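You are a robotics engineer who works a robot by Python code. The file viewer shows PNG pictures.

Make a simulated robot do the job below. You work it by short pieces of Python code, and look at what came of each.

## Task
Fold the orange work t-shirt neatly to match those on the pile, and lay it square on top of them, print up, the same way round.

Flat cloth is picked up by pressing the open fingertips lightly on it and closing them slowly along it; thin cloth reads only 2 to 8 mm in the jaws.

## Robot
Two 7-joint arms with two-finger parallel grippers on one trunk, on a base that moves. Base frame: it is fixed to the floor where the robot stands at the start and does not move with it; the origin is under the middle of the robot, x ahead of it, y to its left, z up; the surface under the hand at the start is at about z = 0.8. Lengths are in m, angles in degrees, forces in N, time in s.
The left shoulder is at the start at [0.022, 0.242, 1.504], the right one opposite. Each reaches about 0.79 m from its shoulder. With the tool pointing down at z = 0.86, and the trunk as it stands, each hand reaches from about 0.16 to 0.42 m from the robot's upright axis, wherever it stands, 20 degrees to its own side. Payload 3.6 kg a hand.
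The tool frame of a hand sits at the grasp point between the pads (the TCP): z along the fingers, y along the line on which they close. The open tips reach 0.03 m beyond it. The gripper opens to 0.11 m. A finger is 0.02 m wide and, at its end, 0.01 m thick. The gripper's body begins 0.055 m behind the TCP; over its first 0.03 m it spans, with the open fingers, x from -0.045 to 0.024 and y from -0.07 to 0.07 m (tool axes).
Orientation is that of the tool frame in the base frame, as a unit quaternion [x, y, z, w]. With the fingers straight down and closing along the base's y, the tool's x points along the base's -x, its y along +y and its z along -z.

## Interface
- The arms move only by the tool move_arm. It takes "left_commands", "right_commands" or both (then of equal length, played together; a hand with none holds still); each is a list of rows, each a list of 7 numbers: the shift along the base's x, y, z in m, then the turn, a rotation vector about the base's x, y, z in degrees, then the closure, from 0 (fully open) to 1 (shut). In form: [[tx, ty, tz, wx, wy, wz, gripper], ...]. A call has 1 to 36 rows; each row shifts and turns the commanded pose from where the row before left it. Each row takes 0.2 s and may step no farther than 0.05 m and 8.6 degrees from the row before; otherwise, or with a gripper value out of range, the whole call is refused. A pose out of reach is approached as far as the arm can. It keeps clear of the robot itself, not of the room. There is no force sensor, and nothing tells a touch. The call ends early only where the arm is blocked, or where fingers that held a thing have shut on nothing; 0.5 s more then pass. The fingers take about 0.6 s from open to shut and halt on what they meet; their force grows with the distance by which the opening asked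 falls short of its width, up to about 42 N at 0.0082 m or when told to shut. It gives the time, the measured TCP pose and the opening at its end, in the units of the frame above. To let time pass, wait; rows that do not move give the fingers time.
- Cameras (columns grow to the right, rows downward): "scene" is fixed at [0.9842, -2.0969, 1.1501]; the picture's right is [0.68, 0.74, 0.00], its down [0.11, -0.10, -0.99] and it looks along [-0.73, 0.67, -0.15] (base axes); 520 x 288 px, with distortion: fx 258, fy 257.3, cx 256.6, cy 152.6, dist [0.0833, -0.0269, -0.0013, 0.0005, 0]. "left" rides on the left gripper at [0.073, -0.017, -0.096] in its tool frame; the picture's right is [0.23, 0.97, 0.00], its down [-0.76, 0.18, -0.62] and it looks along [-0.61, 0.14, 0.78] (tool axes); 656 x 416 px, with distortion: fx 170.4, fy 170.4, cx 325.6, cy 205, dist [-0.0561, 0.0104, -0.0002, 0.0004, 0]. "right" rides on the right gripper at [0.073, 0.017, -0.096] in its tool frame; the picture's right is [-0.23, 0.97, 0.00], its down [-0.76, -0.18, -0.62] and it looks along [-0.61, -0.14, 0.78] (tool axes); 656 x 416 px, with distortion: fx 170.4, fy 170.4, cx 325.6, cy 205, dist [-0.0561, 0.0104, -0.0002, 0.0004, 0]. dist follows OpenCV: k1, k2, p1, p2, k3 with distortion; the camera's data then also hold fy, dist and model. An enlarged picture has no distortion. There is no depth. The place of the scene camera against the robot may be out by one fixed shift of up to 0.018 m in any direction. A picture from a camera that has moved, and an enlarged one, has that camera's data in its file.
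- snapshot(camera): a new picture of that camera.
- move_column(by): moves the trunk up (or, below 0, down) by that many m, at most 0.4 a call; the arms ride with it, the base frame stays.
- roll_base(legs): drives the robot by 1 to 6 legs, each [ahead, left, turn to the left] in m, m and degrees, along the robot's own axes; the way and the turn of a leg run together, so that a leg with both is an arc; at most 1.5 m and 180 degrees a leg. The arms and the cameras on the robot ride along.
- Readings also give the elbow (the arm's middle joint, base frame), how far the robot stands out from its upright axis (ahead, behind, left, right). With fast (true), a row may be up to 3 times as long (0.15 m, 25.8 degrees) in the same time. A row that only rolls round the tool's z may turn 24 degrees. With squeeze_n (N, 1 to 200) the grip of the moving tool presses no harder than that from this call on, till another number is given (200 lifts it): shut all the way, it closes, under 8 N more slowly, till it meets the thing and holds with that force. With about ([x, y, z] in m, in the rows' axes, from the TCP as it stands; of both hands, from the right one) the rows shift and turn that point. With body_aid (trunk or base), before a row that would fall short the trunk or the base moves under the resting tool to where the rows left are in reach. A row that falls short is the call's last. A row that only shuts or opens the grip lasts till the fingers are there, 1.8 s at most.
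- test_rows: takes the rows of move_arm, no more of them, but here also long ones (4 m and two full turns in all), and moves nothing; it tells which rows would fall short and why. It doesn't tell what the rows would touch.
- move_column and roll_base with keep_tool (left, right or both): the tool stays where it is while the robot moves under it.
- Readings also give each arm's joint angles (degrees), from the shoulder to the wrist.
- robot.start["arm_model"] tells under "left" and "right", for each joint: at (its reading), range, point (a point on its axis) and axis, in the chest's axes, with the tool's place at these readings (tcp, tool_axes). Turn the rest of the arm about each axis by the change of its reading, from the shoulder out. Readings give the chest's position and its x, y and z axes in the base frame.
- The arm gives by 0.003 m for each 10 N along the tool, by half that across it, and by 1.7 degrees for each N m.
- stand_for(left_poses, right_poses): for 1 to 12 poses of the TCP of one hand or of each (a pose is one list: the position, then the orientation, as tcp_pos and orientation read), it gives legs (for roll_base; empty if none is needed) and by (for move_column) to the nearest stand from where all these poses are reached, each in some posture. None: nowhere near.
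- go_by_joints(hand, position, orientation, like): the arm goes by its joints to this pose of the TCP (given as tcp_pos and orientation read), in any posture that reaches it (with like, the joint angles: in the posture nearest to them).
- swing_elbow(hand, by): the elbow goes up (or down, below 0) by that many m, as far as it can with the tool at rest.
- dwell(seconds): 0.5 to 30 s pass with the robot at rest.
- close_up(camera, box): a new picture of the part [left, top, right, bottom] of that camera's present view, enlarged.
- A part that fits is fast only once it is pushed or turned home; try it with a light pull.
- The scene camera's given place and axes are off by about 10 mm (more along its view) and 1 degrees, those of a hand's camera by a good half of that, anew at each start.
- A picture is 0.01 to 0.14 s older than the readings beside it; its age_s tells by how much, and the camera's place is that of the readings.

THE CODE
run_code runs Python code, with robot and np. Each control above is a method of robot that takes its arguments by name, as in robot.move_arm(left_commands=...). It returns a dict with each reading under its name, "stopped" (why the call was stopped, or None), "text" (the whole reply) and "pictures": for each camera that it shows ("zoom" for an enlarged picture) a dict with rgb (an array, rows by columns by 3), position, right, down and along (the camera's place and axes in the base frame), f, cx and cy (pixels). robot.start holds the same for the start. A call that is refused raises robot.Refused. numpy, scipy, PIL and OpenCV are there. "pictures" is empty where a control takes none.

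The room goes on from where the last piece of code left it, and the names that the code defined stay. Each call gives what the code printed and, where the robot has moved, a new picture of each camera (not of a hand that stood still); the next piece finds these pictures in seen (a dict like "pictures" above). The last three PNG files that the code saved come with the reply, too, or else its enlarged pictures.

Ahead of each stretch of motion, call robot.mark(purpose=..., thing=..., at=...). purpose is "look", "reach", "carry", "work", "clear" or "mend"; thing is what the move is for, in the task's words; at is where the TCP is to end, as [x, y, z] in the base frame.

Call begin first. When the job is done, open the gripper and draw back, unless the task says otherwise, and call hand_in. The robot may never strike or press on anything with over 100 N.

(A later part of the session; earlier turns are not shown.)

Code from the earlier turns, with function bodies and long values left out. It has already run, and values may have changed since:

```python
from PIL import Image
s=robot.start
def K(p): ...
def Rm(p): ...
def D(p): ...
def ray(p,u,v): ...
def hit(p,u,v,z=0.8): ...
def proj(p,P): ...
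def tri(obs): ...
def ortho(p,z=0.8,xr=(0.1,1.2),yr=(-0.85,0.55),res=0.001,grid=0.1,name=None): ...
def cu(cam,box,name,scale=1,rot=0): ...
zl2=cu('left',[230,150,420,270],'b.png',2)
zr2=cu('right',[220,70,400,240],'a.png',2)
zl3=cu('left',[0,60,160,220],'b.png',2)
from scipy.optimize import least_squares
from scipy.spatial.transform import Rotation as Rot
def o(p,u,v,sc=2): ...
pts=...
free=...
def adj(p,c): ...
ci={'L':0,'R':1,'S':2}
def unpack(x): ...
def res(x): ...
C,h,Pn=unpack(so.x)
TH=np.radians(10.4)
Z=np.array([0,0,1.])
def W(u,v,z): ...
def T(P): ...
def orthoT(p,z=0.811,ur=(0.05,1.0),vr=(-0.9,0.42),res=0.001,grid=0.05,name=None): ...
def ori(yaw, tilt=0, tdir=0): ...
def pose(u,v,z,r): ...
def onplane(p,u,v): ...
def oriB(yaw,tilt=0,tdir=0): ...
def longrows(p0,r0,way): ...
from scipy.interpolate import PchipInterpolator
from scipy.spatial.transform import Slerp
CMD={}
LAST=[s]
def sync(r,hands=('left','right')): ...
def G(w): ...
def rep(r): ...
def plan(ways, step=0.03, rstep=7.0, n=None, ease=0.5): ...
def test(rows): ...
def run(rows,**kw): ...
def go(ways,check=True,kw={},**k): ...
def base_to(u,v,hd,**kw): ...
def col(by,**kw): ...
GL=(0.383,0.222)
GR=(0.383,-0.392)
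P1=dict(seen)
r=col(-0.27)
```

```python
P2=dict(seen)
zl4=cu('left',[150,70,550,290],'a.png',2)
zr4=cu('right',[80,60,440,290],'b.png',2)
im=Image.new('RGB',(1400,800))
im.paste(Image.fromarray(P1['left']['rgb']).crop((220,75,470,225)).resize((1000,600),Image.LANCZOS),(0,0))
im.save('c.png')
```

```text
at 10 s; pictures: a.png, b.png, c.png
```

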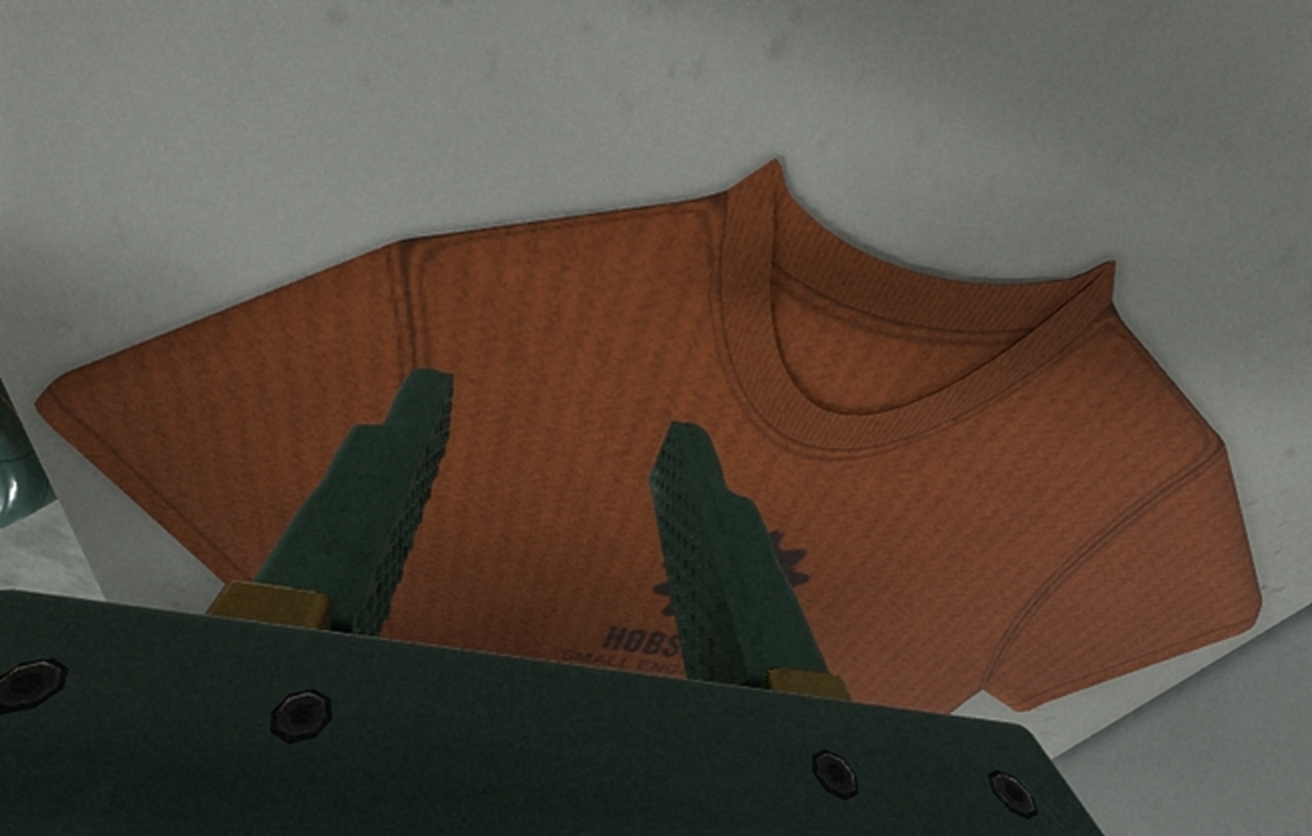

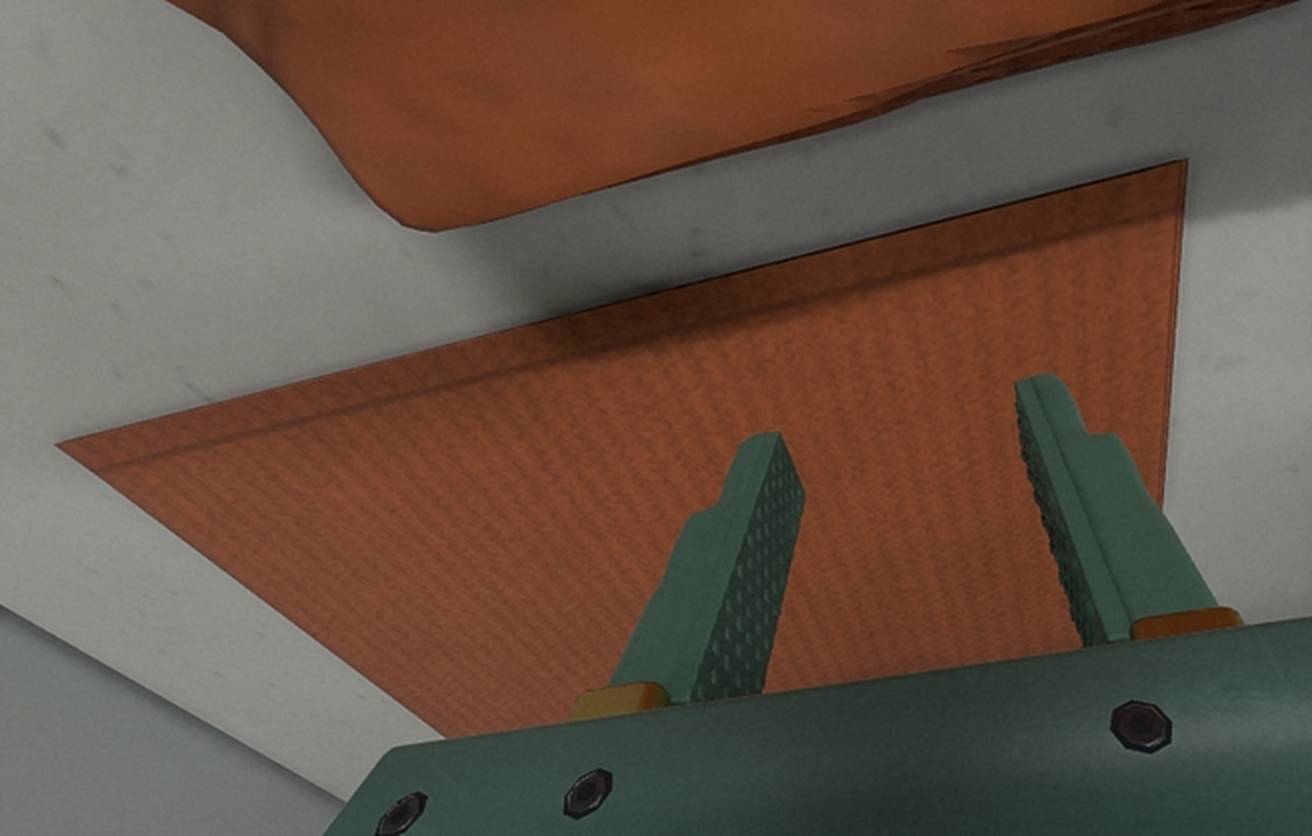

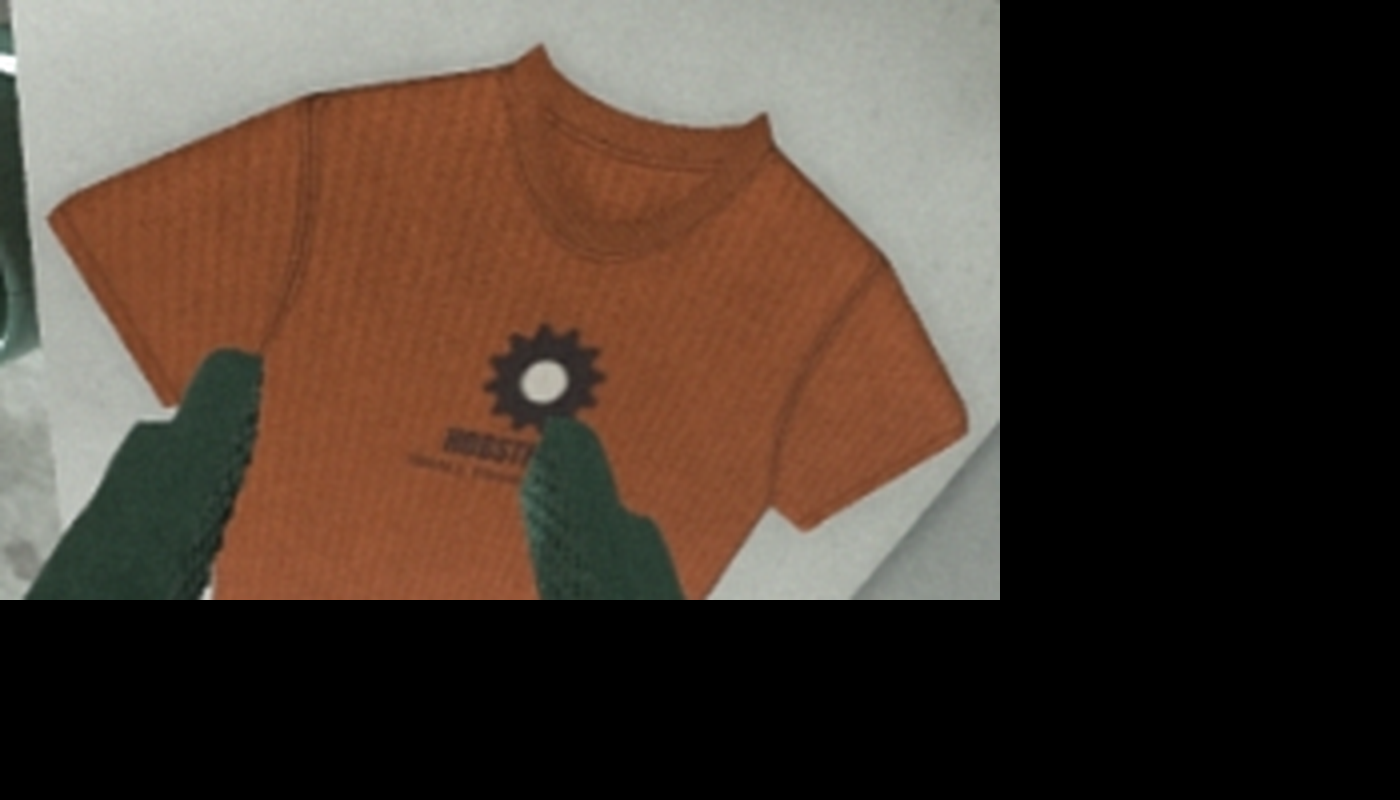

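```python
def c1(u,v): return (P1['left'],(u+.5)/4-.5+220,(v+.5)/4-.5+75)
pts2={k:[(c+'0',ob) for c,ob in v] for k,v in pts.items()};free2={k:[(c+'0',ob) for c,ob in v] for k,v in free.items()}
for n,a,b in [('print',(544,382),None),('col_near',(542,43),(777,158)),('col_far',(767,112),(1115,261)),('sh_near',(314,93),(402,239)),('sh_far',(888,260),(1224,444)),('slv_near_hi',(47,217),(35,404)),('slv_far_hi',(969,432),(1257,622)),('slv_far_lo',(805,532),(1020,712)),('pit_far',(772,506),(983,688)),('slv_near_lo',(165,408),None)]:
    pts2[n].append(('L1',c1(*a)))
    if b: pts2[n].append(('L2',o(zl4,*b)))
pts2['hem_far']+=[('R2',o(zr4,55,444)),('R1',(P1['right'],191.5,133))]
pts2['hem_near']+=[('R2',o(zr4,1187,159)),('R1',(P1['right'],365,86))]
pts2['print']+=[('R1',(P1['right'],316.5,232.5))]
pts2['T_farleft']+=[('L1',(P1['left'],534,99))]
free2['P_shL']=[('R2',o(zr4,425,231)),('R1',(P1['right'],266,92)),('L0',o(zl3,326,588))]
r2=LAST[0]
def toolpt(r,h_,p): return np.array(r[h_+'_tcp_pos'])+Rot.from_quat(r[h_+'_orientation']).apply(p)
w2=0.0541/2
tips=[('L2',o(zl4,453,374),toolpt(r2,'left',[0.01,-w2,0.03])),('L2',o(zl4,672,422),toolpt(r2,'left',[0.01,w2,0.03])),('L2',o(zl4,651,478),toolpt(r2,'left',[-0.01,w2,0.03])),
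('R2',o(zr4,779,433),toolpt(r2,'right',[0.01,-w2,0.03])),('R2',o(zr4,805,497),toolpt(r2,'right',[-0.01,-w2,0.03])),('R2',o(zr4,1015,382),toolpt(r2,'right',[0.01,w2,0.03])),
('L0',o(zl2,126,50),toolpt(s,'left',[0.01,-.0551,0.03])),('L0',o(zl2,134,205),toolpt(s,'left',[-0.01,-.0551,0.03])),('L0',o(zl2,1095,254),toolpt(s,'left',[0.01,.0551,0.03])),('L0',o(zl2,1030,376),toolpt(s,'left',[-0.01,.0551,0.03])),
('R0',o(zr2,415,568),toolpt(s,'right',[0.01,-.0551,0.03])),('R0',o(zr2,462,650),toolpt(s,'right',[-0.01,-.0551,0.03])),('R0',o(zr2,1075,428),toolpt(s,'right',[0.01,.0551,0.03])),('R0',o(zr2,1072,535),toolpt(s,'right',[-0.01,.0551,0.03]))]
def adjc(p,c,dp=None):
    # correction in the camera's own axes
    M=Rm(p).T;q=adj(p,np.r_[M@c[:3],M@c[3:]])
    if dp is not None:q=adj(q,dp)
    return q
views=['L0','L1','L2','R0','R1','R2'];names=list(pts2);fn=list(free2)
def unpack2(x):
    C,h,Pn=unpack(x[36:]);return C,h,Pn,x[:36].reshape(6,6)
def res2(x):
    C,h,Pn,Vv=unpack2(x);r=[]
    for n,ob in {**pts2,**free2}.items():
        for c,(p,u,v) in ob:
            q=adjc(p,C[ci[c[0]]],Vv[views.index(c)] if c in views else None);d=ray(q,u,v);e=np.cross(Pn[n]-q['position'],d)/np.linalg.norm(Pn[n]-q['position'])
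            r+=list(e/((0.0008 if c[0]=='S' else 0.0025)*(5 if n in free2 else 1)))
    for c,(p,u,v),X in tips:
        q=adjc(p,C[ci[c[0]]]);r+=list(np.cross(X-q['position'],ray(q,u,v))/0.0007)
    sg=np.array([[.004]*3+[.007]*3,[.004]*3+[.007]*3,[.012]*3+[.012]*3])
    return np.r_[r,(C/sg).ravel(),(Vv/np.array([.002]*3+[.003]*3)).ravel()]
x0=np.r_[np.zeros(54),0.81,np.concatenate([Pn[n][:2] for n in names]),np.concatenate([Pn.get(n,W(0.51,-0.46,0.855)) for n in fn])]
so=least_squares(res2,x0,loss='soft_l1');C2,h2,Pn2,Vv=unpack2(so.x);print(so.cost,h2);print(C2[:,:3],np.degrees(C2[:,3:]));print(Vv[:,:3]*1000,np.degrees(Vv[:,3:]))
for n in Pn2:print(n,T(Pn2[n]))
CAL={'left':C2[0],'right':C2[1],'scene':C2[2]}
def cal(p,cam): return adjc(p,CAL[cam])
for nm,(u,v) in {'sh':(402,239),'col':(777,158),'colseam':(728,190),'colfar':(1115,261)}.items():print(nm,T(hit(cal(zl4,'left'),u/2-.25,v/2-.25,h2)))
for nm,(u,v) in {'near':(1187,159),'far':(55,444)}.items():print(nm,T(hit(cal(zr4,'right'),u/2-.25,v/2-.25,h2)))
```

```text
29.296413946417026 0.8007057810986793
[[ 0.0036 -0.0018  0.0099]
 [-0.0008 -0.0011  0.0092]
 [-0.0111  0.0044 -0.0005]] [[-0.0964  0.0938  0.4248]
 [ 0.01    0.2415 -0.3535]
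 [ 0.3965  0.2718  0.1751]]
[[-0.3157  0.3862  0.8914]
 [-0.2895  0.2258 -0.0323]
 [ 0.4368 -1.475   0.1731]
 [-0.8115  0.3154 -1.3243]
 [ 0.4699 -0.1314  0.9266]
 [ 0.6248  0.6184 -0.6051]] [[ 0.0323 -0.0769  0.0158]
 [ 0.063   0.0001  0.0445]
 [-0.0076 -0.0202 -0.1978]
 [ 0.0607  0.0744  0.002 ]
 [ 0.0458 -0.0646  0.154 ]
 [ 0.011   0.0036 -0.0241]]
print [0.5255 0.0704 0.8007]
col_far [0.6018 0.2854 0.8007]
col_near [0.4492 0.2864 0.8007]
sh_far [0.7358 0.2244 0.8007]
sh_near [0.316  0.2277 0.8007]
pit_far [ 0.7745 -0.0021  0.8007]
pit_near [0.2754 0.0003 0.8007]
slv_far_lo [ 0.8232 -0.0219  0.8007]
slv_far_hi [0.9039 0.1124 0.8007]
slv_near_lo [ 0.2289 -0.0219  0.8007]
slv_near_hi [0.1458 0.1139 0.8007]
hem_far [ 0.7748 -0.4153  0.8007]
hem_near [ 0.2789 -0.4151  0.8007]
R_txt [ 0.6152 -0.0252  0.8007]
S_txt [ 0.4373 -0.0247  0.8007]
T_farleft [0.9254 0.3781 0.7967]
T_nearleft [0.1282 0.3836 0.7967]
T_nearright [ 0.1357 -0.9667  0.7967]
P_print [ 0.3407 -0.5883  0.8486]
P_nr [ 0.1913 -0.7213  0.8479]
P_nl [ 0.2    -0.4562  0.8549]
P_colL [ 0.5458 -0.5257  0.8392]
P_shL [ 0.5044 -0.4553  0.8542]
sh [0.3159 0.2291 0.8007]
col [0.4489 0.2883 0.8007]
colseam [0.4355 0.2747 0.8007]
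colfar [0.6014 0.2878 0.8007]
near [ 0.2779 -0.4156  0.8007]
far [ 0.7755 -0.4155  0.8007]
at 10 s; pictures: none, as the robot has not moved
```

```python
GL=(0.387,0.227);GR=(0.387,-0.395)
robot.mark(purpose='reach',thing='orange work t-shirt, shoulder and hem at the near fold line',at=list(map(float,W(*GL,0.833))))
r=go({'left':[(W(*GL,0.845),ori(-90),G(0.055))],'right':[(W(*GR,0.845),ori(90),G(0.055))]},step=0.02)
def press(hands,zmin,dz=0.003,thr=0.0009):
    e0={h_:LAST[0][h_+'_tcp_pos'][2]-CMD[h_][0][2] for h_ in hands};act=list(hands)
    while act:
        rows={h_:[[0,0,-dz,0,0,0,CMD[h_][2]]] for h_ in act}
        r=robot.move_arm(**{h_+'_commands':rw for h_,rw in rows.items()});LAST[0]=r
        for h_ in list(act):
            CMD[h_][0]=CMD[h_][0]-Z*dz;e=r[h_+'_tcp_pos'][2]-CMD[h_][0][2]-e0[h_]
            print(h_,'cmd %.4f meas %.4f give %.4f'%(CMD[h_][0][2],r[h_+'_tcp_pos'][2],e),r['time_s'])
            if e>thr or CMD[h_][0][2]-dz<zmin-1e-6: act.remove(h_)
        if r['stopped']:print(r['stopped']);break
    rep(r)
press(['left','right'],0.824)
```

```text
left 5 every row is in reach
right 5 every row is in reach
t 11.3 stopped None
  left uvz [0.3868 0.2266 0.843 ] err [-0.2395 -0.3949 -2.    ] rot [-0.2 -0.  -0.4] w 0.0541 J [48.5, 24.5, -32.1, 64.7, 77.1, -116.1, -36.6] elb [0.102  0.2851 1.033 ]
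  right uvz [ 0.3873 -0.395   0.8438] err [ 0.2576  0.0034 -1.2   ] rot [ 0.  -0.3  0.3] w 0.0541 J [56.5, 34.2, -52.6, 63.6, 88.4, -103.2, -38.3] elb [ 0.1081 -0.4692  1.072 ]
  base [-0.1733 -0.0725] 10.2 chest [-0.1305 -0.0708  1.2333] [0.1075, 0.0197, 0.994]
left cmd 0.8420 meas 0.8398 give -0.0002 12.0
right cmd 0.8420 meas 0.8405 give -0.0003 12.0
left cmd 0.8390 meas 0.8374 give 0.0004 12.7
right cmd 0.8390 meas 0.8378 give 0.0000 12.7
left cmd 0.8360 meas 0.8335 give -0.0005 13.5
right cmd 0.8360 meas 0.8349 give 0.0001 13.5
left cmd 0.8330 meas 0.8318 give 0.0008 13.9
right cmd 0.8330 meas 0.8340 give 0.0022 13.9
left cmd 0.8300 meas 0.8313 give 0.0033 14.3
t 14.3 stopped None
  left uvz [0.3865 0.2275 0.8313] err [-0.4885  0.4642  1.3   ] rot [-0.1 -0.2 -0.4] w 0.0541 J [48.3, 23.9, -32.5, 62.4, 75.1, -112.9, -39.1] elb [0.1028 0.283  1.032 ]
  right uvz [ 0.3878 -0.3952  0.8341] err [ 0.8297 -0.2033  1.1   ] rot [ 0.  -0.3  0.3] w 0.0541 J [56.2, 33.1, -52.7, 61.2, 86.9, -101.3, -40.2] elb [ 0.1091 -0.464   1.069 ]
  base [-0.1733 -0.0725] 10.2 chest [-0.1317 -0.0711  1.2335] [0.1064, 0.0194, 0.9941]
at 14 s; pictures: scene, right, left
```

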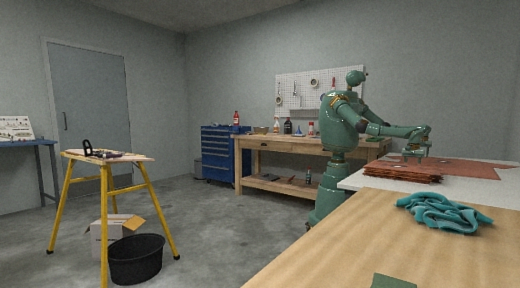

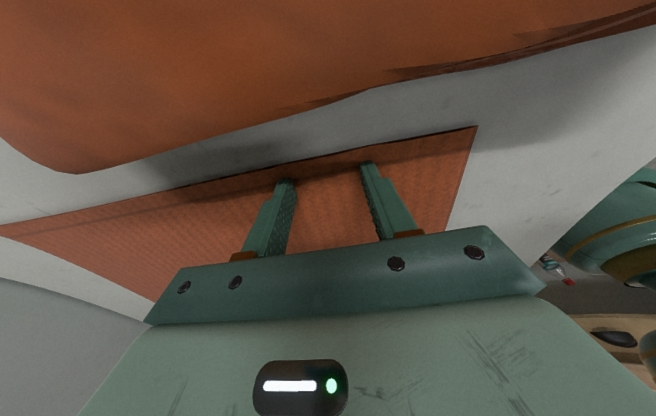

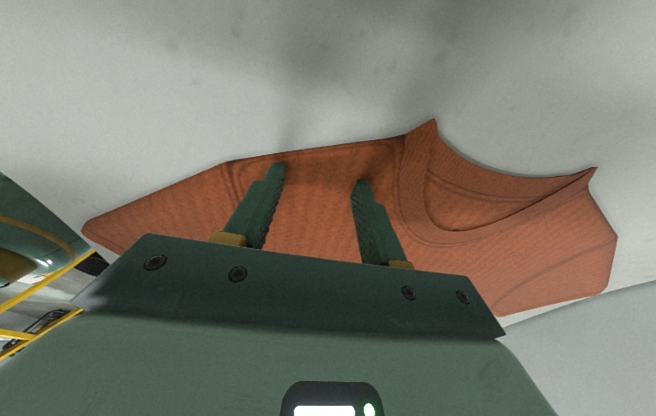

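```python
def close(hands,n=10,dz=0.0):
    rows={}
    for h_ in hands:
        g=np.linspace(CMD[h_][2],1,n+1)[1:];rows[h_]=[[0,0,dz/n,0,0,0,float(k)] for k in g]+[[0,0,0,0,0,0,1.0]]
    return run(rows)
r=close(['left','right'],10)
cu('left',[230,110,430,260],'a.png',1.5);cu('right',[230,110,430,260],'b.png',1.5);cu('scene',[375,140,465,185],'c.png',2)
```

```text
t 23.3 stopped None
  left uvz [0.3867 0.2268 0.8314] err [-0.3018 -0.1801  1.4   ] rot [-0.3 -0.2 -0.6] w 0.0058 J [48.3, 23.9, -32.5, 62.6, 75.2, -113.0, -39.0] elb [0.1029 0.2831 1.031 ]
  right uvz [ 0.3882 -0.3949  0.8341] err [1.197 0.136 1.1  ] rot [ 0.1  0.1 -0.1] w 0.0058 J [56.4, 32.9, -52.6, 60.7, 87.3, -101.7, -39.9] elb [ 0.1104 -0.4625  1.069 ]
  base [-0.1733 -0.0724] 10.2 chest [-0.1314 -0.071   1.2334] [0.1067, 0.0195, 0.9941]
at 23 s; pictures: scene, right, left, a.png, b.png, c.png
```

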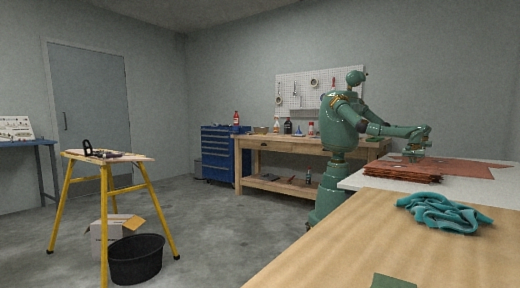

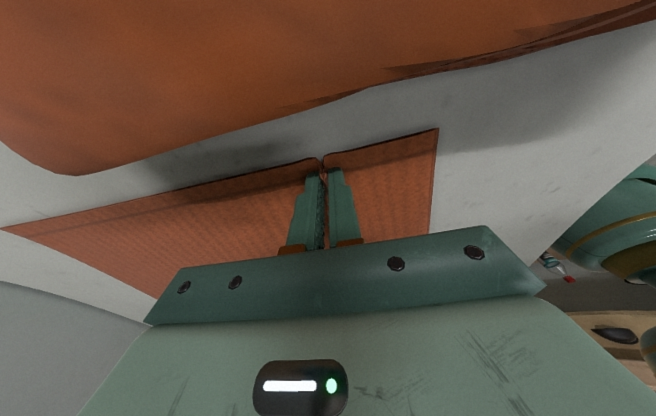

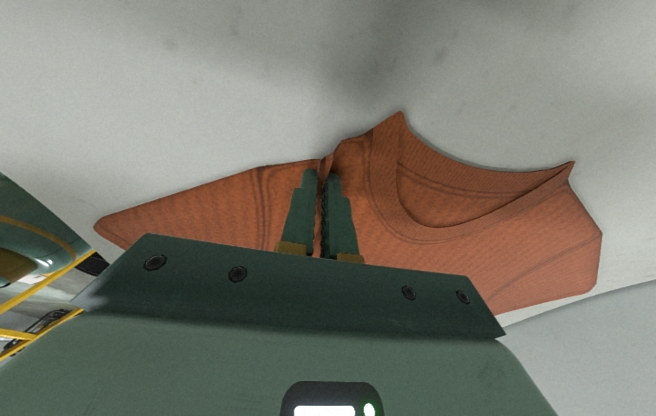

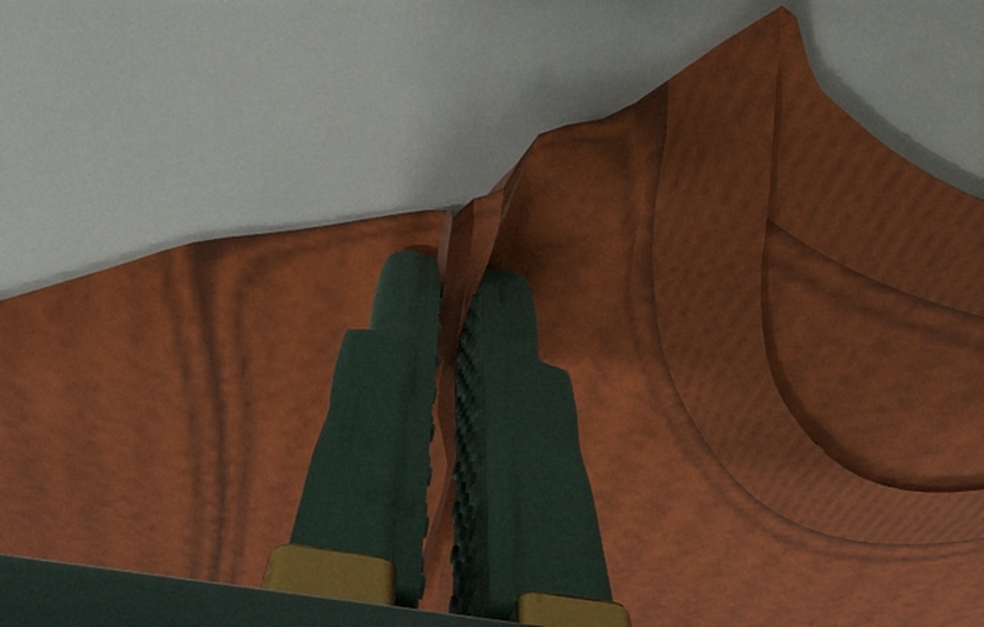

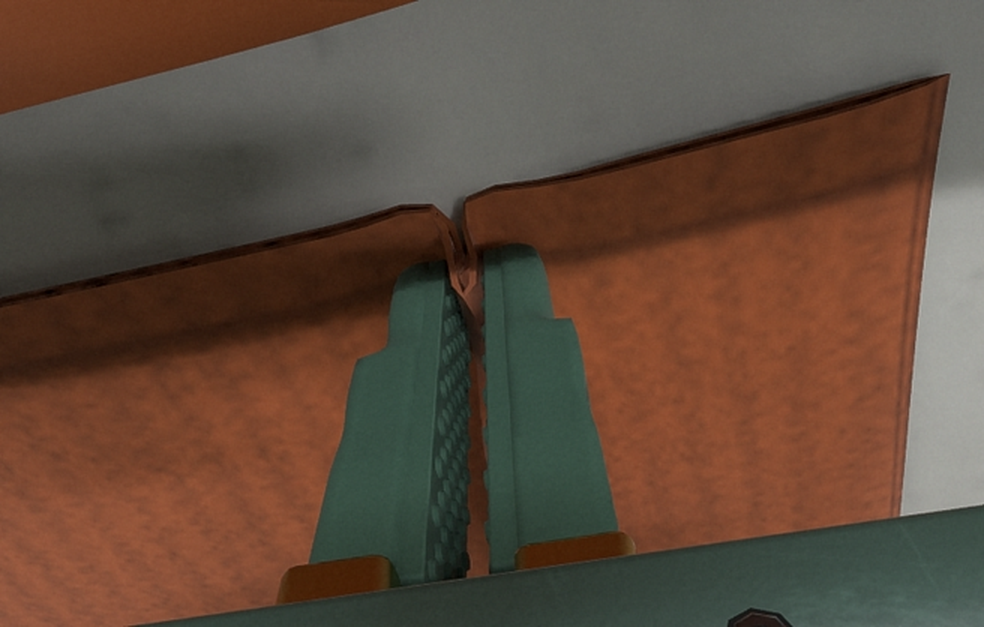

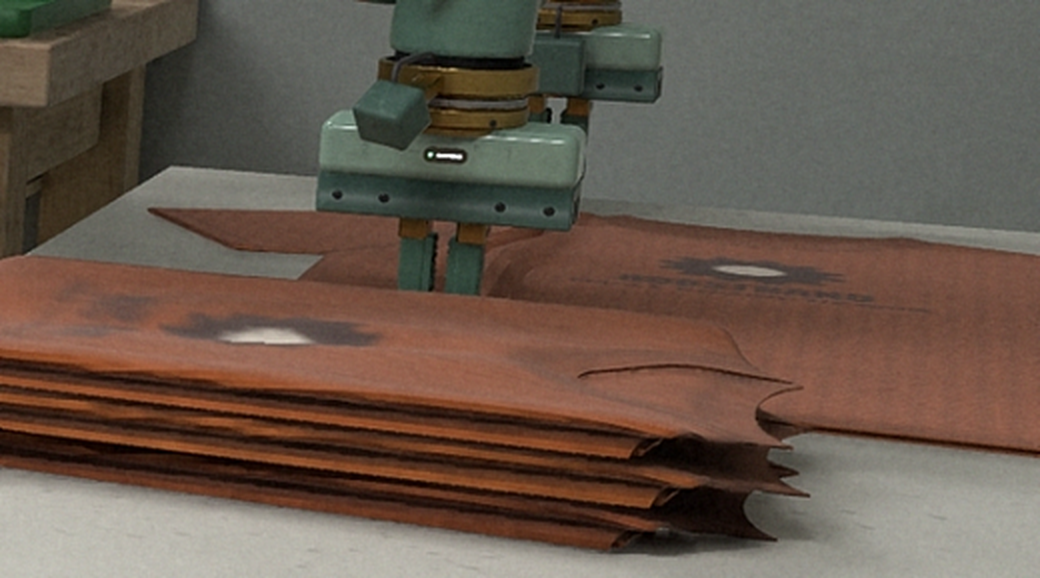

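```python
def tip(u,v,z,r): return W(u,v,z)-r.apply([0,0,0.03])
def both(u,z,t,vl,vr,g=1.0): 
    return (tip(u,vl,z,ori(-90,t)),ori(-90,t),g),(tip(u,vr,z,ori(90,t)),ori(90,t),g)
def ways(lst):
    b=[both(*a) for a in lst];return {'left':[x[0] for x in b],'right':[x[1] for x in b]}
for top in [(0.11,1.34,38),(0.12,1.34,45),(0.14,1.34,40),(0.16,1.34,40),(0.18,1.34,35)]:
    lst=[(0.387,0.90,0,0.231,-0.396),(0.375,1.08,10,0.240,-0.387),(0.30,1.25,28,0.25,-0.377),(*top,0.257,-0.370)]
    print(top);test(plan(ways(lst)))
```

```text
(0.11, 1.34, 38)
left 23 left hand would fall short: row 22, 23 (row 22: joint 1, 5 at its end (1 is at the shoulder); short by 0.017 m and 1.0 degrees; another posture of the arm reaches the last pose; with body_aid the robot looks for a place from which the rows are in reach)
(0.12, 1.34, 45)
left 23 every row is in reach
right 23 every row is in reach
(0.14, 1.34, 40)
left 22 every row is in reach
right 22 every row is in reach
(0.16, 1.34, 40)
left 22 every row is in reach
right 22 every row is in reach
(0.18, 1.34, 35)
left 21 every row is in reach
right 21 every row is in reach
at 23 s; pictures: scene
```

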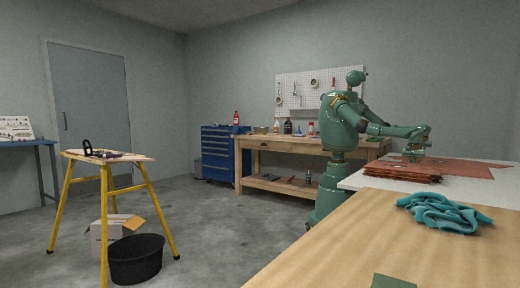

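```python
robot.mark(purpose='work',thing='orange work t-shirt: turn it over with the first side folded behind',at=list(map(float,W(0.61,0.257,0.85))))
lst=[(0.387,0.90,0,0.231,-0.396),(0.37,1.10,12,0.241,-0.386)]
r=go(ways(lst),step=0.025)
cu('scene',[330,70,520,200],'c.png',2)
```

```text
left 13 every row is in reach
right 13 every row is in reach
t 26.4 stopped None
  left uvz [0.3637 0.2414 1.1274] err [-0.1075  0.4194 -1.9444] rot [-0.1 -0.2 -0.3] w 0.0054 J [77.9, 47.4, -48.0, 95.2, 125.1, -140.5, 1.1] elb [0.1103 0.3855 1.18  ]
  right uvz [ 0.3643 -0.385   1.1275] err [ 0.5248  1.0144 -1.8444] rot [ 0.1 -0.2  0.1] w 0.0041 J [83.0, 49.9, -56.0, 94.9, 123.4, -132.5, -3.2] elb [ 0.1049 -0.5357  1.1991]
  base [-0.1733 -0.0725] 10.2 chest [-0.1308 -0.0708  1.2347] [0.1065, 0.0196, 0.9941]
at 27 s; pictures: scene, right, left, c.png
```

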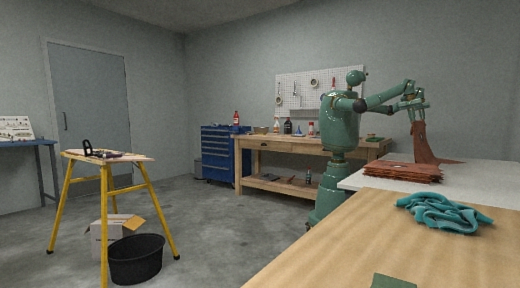

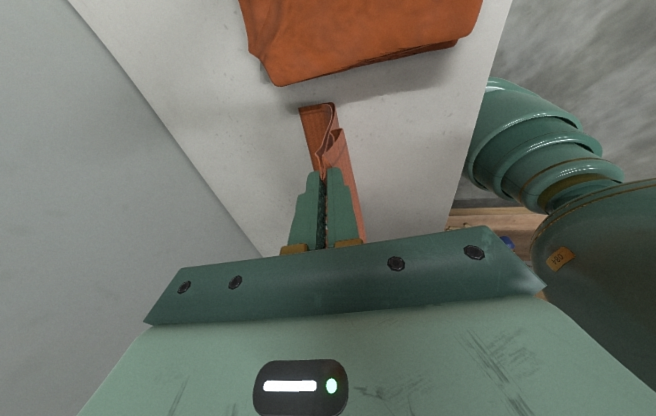

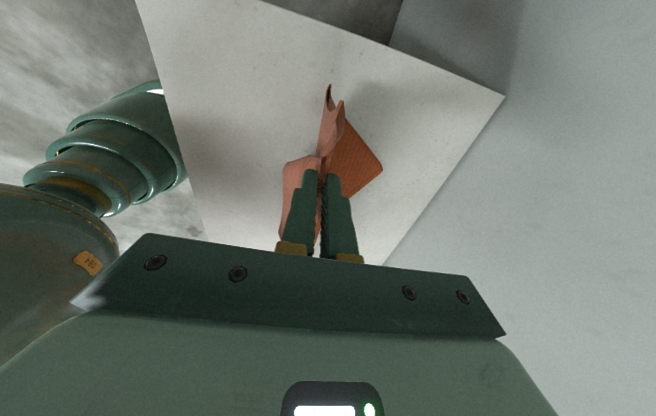

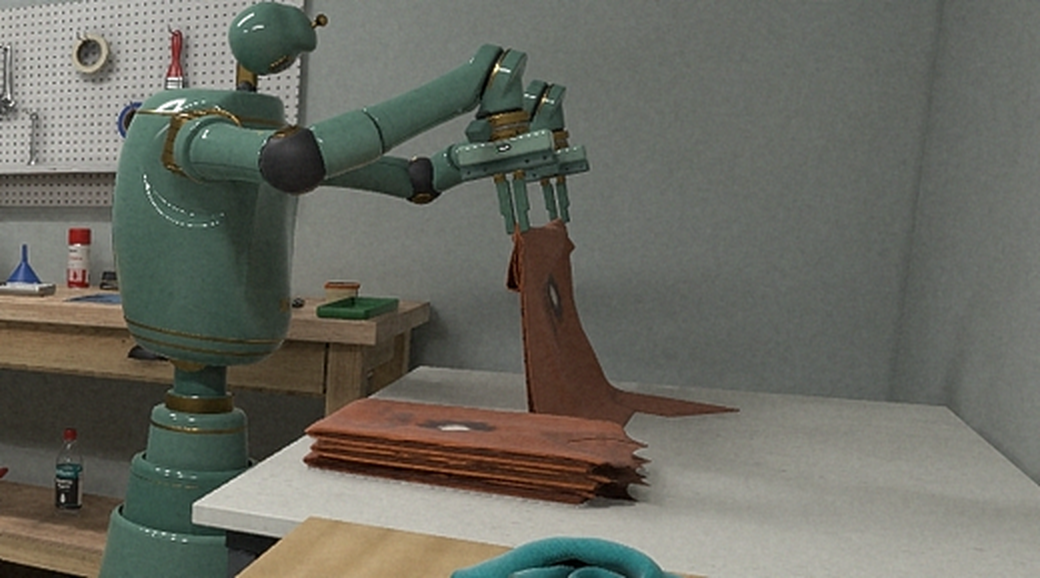

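```python
cu('left',[250,70,410,210],'a.png',1.5);cu('right',[270,95,380,205],'b.png',2);cu('scene',[395,110,455,170],'c.png',2)
```

```text
at 28 s; pictures: a.png, b.png, c.png
```

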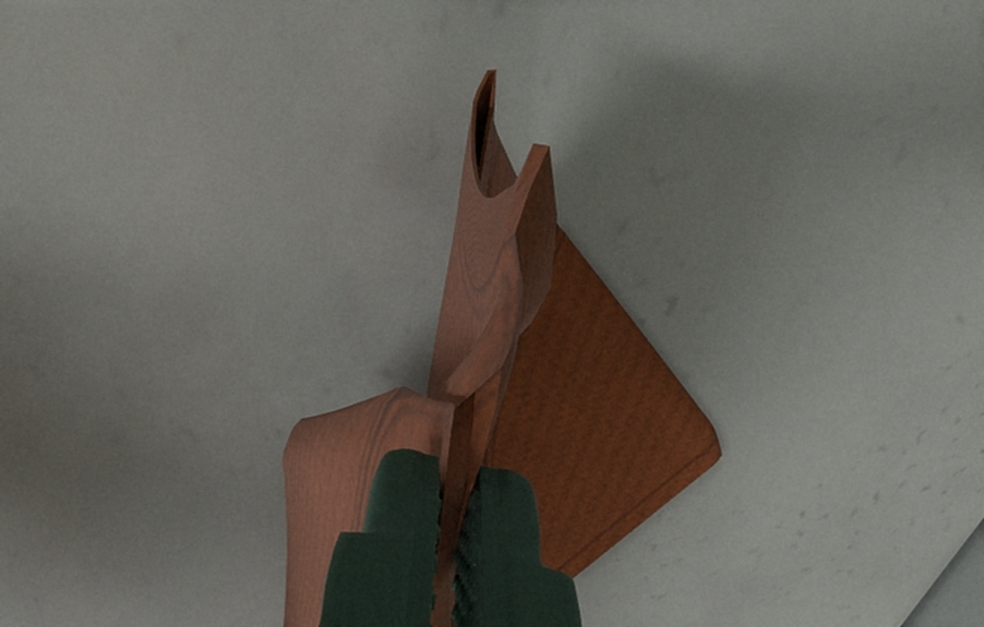

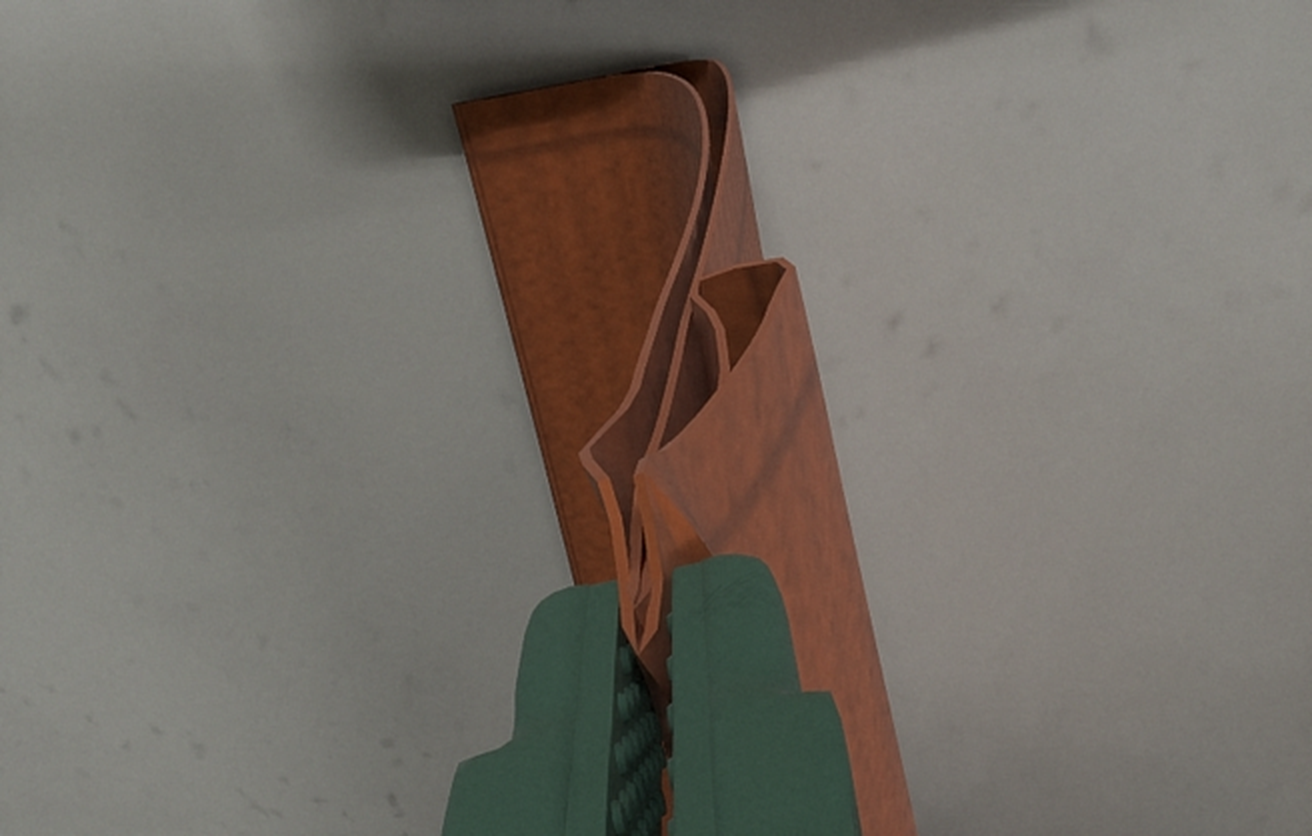

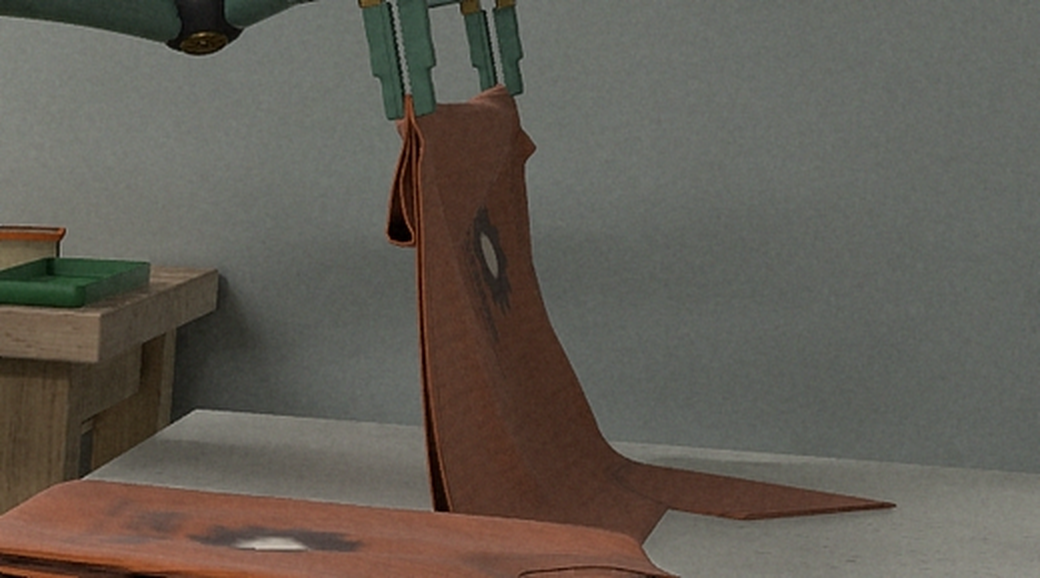

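```python
for top in [(0.10,1.32,55),(0.105,1.32,52),(0.11,1.325,48),(0.12,1.33,45)]:
    lst=[(0.29,1.25,30,0.249,-0.375),(*top,0.256,-0.368)]
    rows=plan(ways(lst),step=0.028)
    if test(rows): break
print(top)
r=run(rows)
cu('scene',[330,70,520,200],'c.png',2);cu('scene',[355,130,425,180],'b.png',2)
```

```text
left 14 left hand would fall short: row 14 (row 14: joint 4 at its end (1 is at the shoulder); short by 0.02 m and 2.0 degrees; the last pose is in reach with the trunk moved by -0.05 m; with body_aid the robot looks for a place from which the rows are in reach)
left 14 every row is in reach
right 14 right hand would fall short: row 14 (row 14: joint 4, 5 at its end (1 is at the shoulder); short by 0.018 m and 2.0 degrees; the last pose is in reach with the trunk moved by -0.05 m; with body_aid the robot looks for a place from which the rows are in reach)
left 14 every row is in reach
right 14 every row is in reach
(0.11, 1.325, 48)
t 31.3 stopped None
  left uvz [0.0884 0.2558 1.3424] err [ 0.731  -0.1615 -2.6739] rot [ 0.2  0.2 -0.3] w 0.0054 J [168.8, 84.4, -85.9, 140.3, 164.1, -134.3, 19.1] elb [-0.0953  0.4781  1.2891]
  right uvz [ 0.0893 -0.3676  1.3433] err [ 1.6098  0.4384 -1.7739] rot [-0.2  0.1  0.1] w 0.0037 J [158.5, 77.9, -75.0, 141.8, 164.1, -132.7, 26.4] elb [-0.0746 -0.6117  1.317 ]
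  base [-0.1733 -0.0724] 10.2 chest [-0.1303 -0.0709  1.2336] [0.1078, 0.0197, 0.994]
at 32 s; pictures: scene, right, left, c.png, b.png
```

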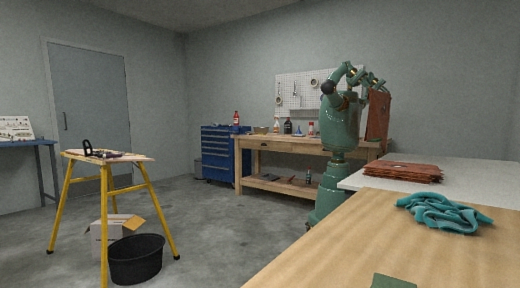

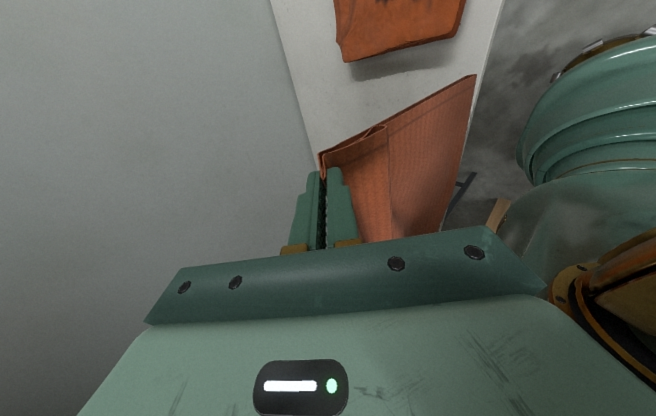

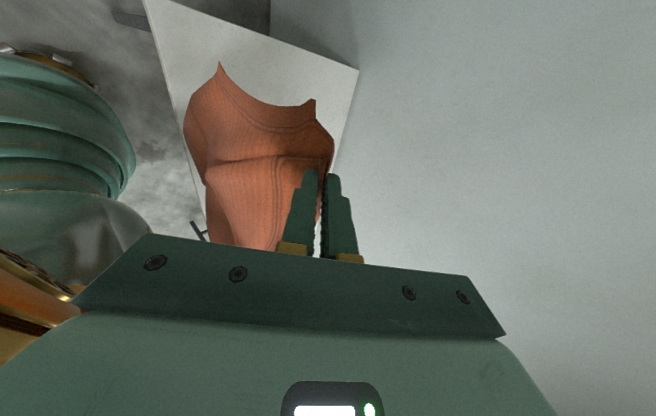

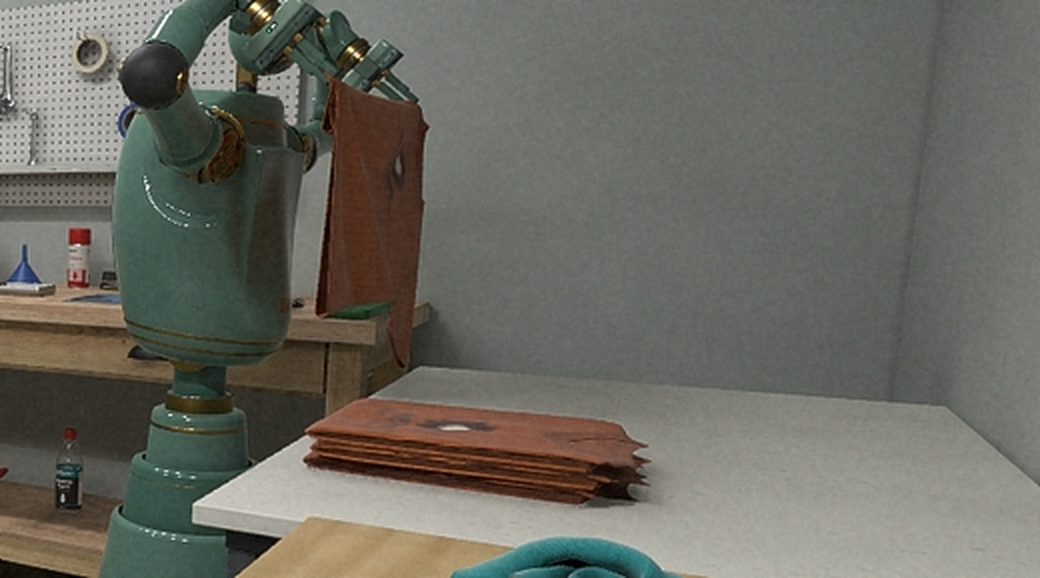

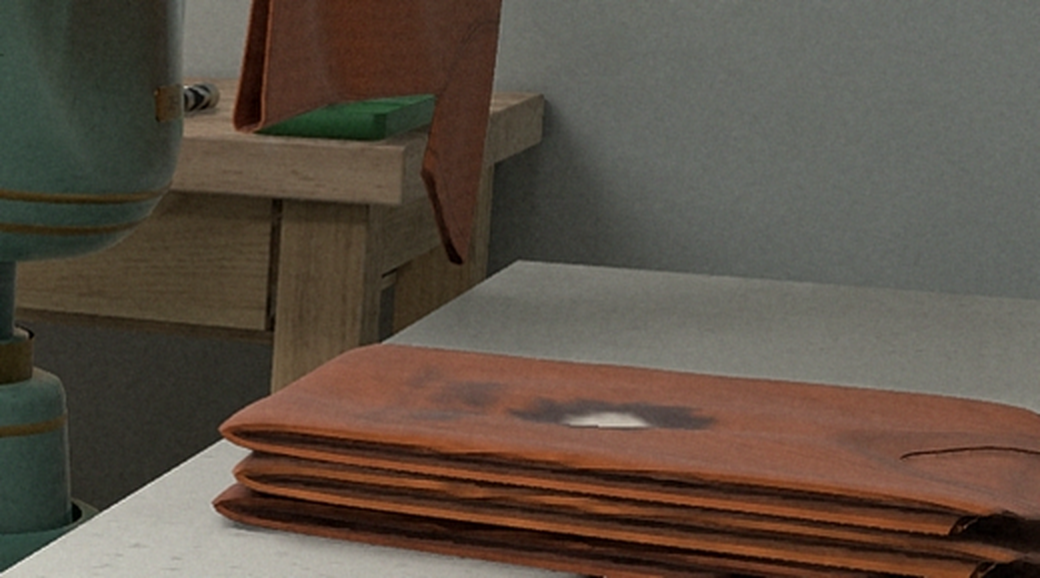

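```python
vl,vr=0.256,-0.368
lst=[(0.135,1.285,44,vl,vr),(0.25,1.18,30,vl,vr),(0.40,1.035,14,vl,vr)]
r=go(ways(lst),step=0.028)
keep={h_:list(CMD[h_]) for h_ in CMD}
r=base_to(-0.04,-0.13,0,keep_tool='both')
cu('scene',[340,100,500,200],'c.png',2)
```

```text
left 15 every row is in reach
right 15 right hand would fall short: row 2, 3 (row 2: joint 4 at its end (1 is at the shoulder); short by 0.01 m and 1.0 degrees; another posture of the arm reaches the last pose; with body_aid the robot looks for a place from which the rows are in reach)
Traceback (most recent call last):
  File "code23", line 4, in <module>
    r=go(ways(lst),step=0.028)
  File "code12", line 67, in go
    if check and not test(rows): raise RuntimeError('out of reach')
                                 ^^^^^^^^^^^^^^^^^^^^^^^^^^^^^^^^^^
RuntimeError: out of reach
at 33 s; pictures: scene
```

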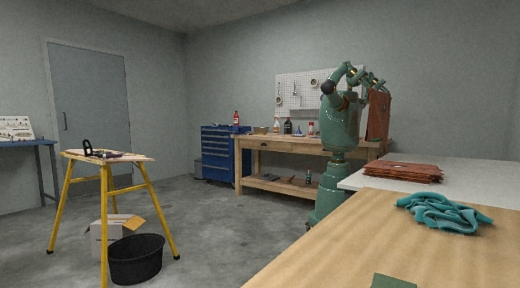

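```python
for (u1,z1_,t1) in [(0.14,1.287,38),(0.145,1.287,36),(0.15,1.287,38),(0.16,1.28,36)]:
    lst=[(u1,z1_,t1,vl,vr),(0.25,1.18,24,vl,vr),(0.40,1.035,12,vl,vr)]
    rows=plan(ways(lst),step=0.028);ok=test(rows)
    if ok:break
assert ok
print(u1,z1_,t1)
r=run(rows)
assert not r['stopped']
r=base_to(-0.04,-0.13,0,keep_tool='both')
cu('scene',[340,100,500,200],'c.png',2)
```

```text
left 15 every row is in reach
right 15 every row is in reach
0.14 1.287 38
t 37.0 stopped None
  left uvz [0.3929 0.2562 1.063 ] err [-0.862   0.1826 -1.3444] rot [-0.1 -0.2 -0.5] w 0.0037 J [102.4, 52.6, -96.0, 88.2, 115.4, -94.6, -25.8] elb [0.1011 0.4004 1.2519]
  right uvz [ 0.3946 -0.3679  1.0625] err [ 0.8117  0.1282 -1.8444] rot [-0.  -0.3  0. ] w 0.0037 J [97.7, 49.3, -89.2, 89.2, 113.5, -99.2, -19.3] elb [ 0.1141 -0.5303  1.2379]
  base [-0.1733 -0.0724] 10.2 chest [-0.1306 -0.0709  1.234 ] [0.1073, 0.0196, 0.994]
t 40.7 stopped None
  left uvz [0.3908 0.2563 1.063 ] err [0. 0. 0.] rot [0. 0. 0.] w 0.0037 J [103.8, 78.7, -95.1, 117.5, 115.0, -98.2, -21.2] elb [0.1073 0.4135 1.2409]
  right uvz [ 0.3925 -0.3678  1.0632] err [0. 0. 0.] rot [0. 0. 0.] w 0.0037 J [101.7, 58.5, -92.9, 124.7, 113.9, -102.3, 8.4] elb [ 0.2094 -0.62    1.2479]
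  base [-0.035  -0.1304] 10.5 chest [ 0.0007 -0.1284  1.2338] [0.1067, 0.0201, 0.9941]
at 41 s; pictures: scene, right, left, c.png
```

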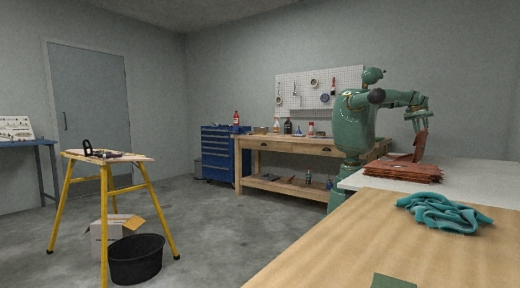

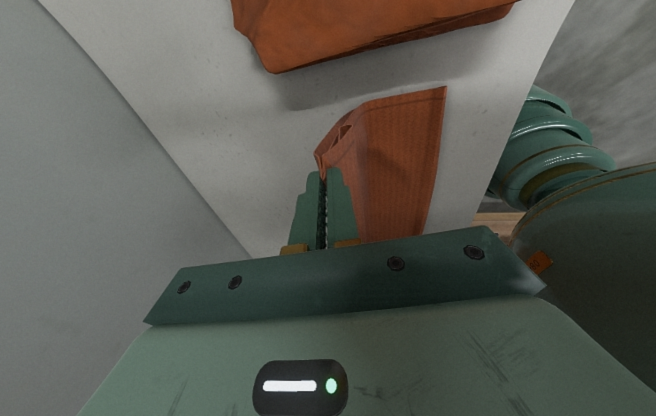

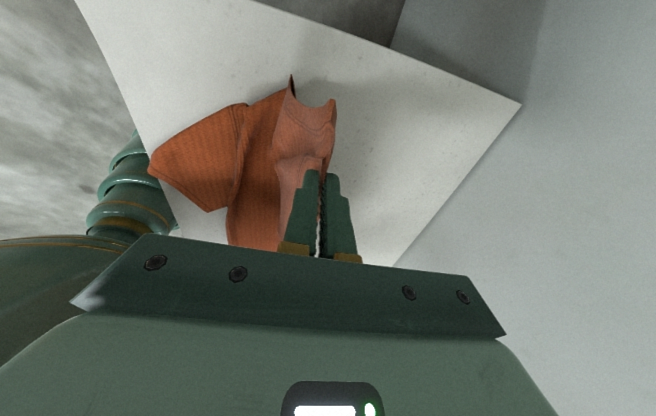

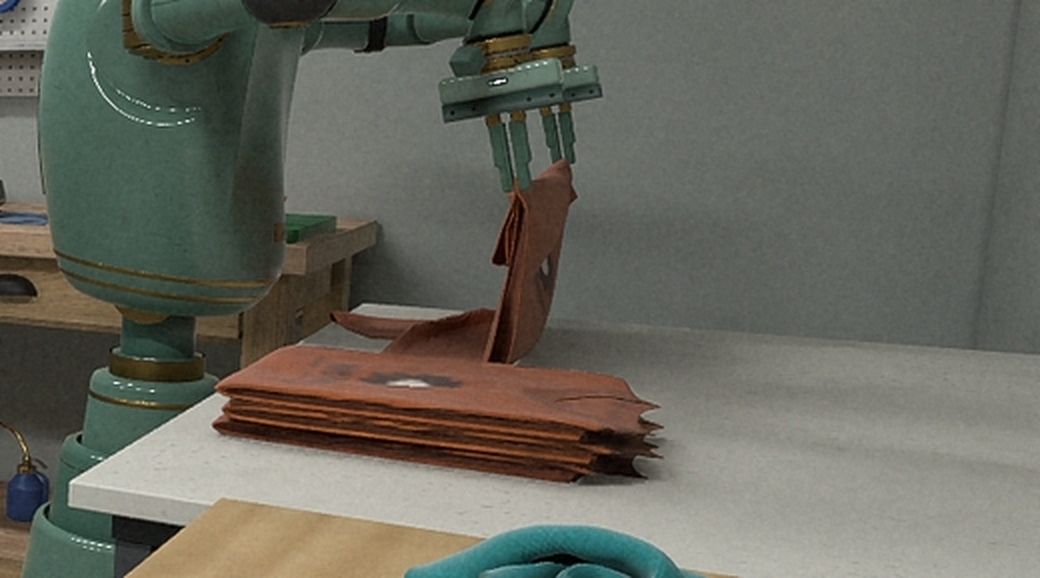

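```python
P3=dict(seen)
zl=cu('left',[130,60,370,260],'a.png',2);cu('right',[290,70,470,240],'b.png',1.5)
ZT=0.801
a=orthoT(cal(P3['left'],'left'),z=ZT,ur=(0.05,0.7),vr=(-0.15,0.42));b=orthoT(cal(P3['right'],'right'),z=ZT,ur=(0.05,0.7),vr=(-0.6,0.1))
im=Image.new('RGB',(a.width+b.width,a.height));im.paste(a,(0,0));im.paste(b,(a.width,0));im.save('c.png')
```

```text
at 42 s; pictures: a.png, b.png, c.png
```

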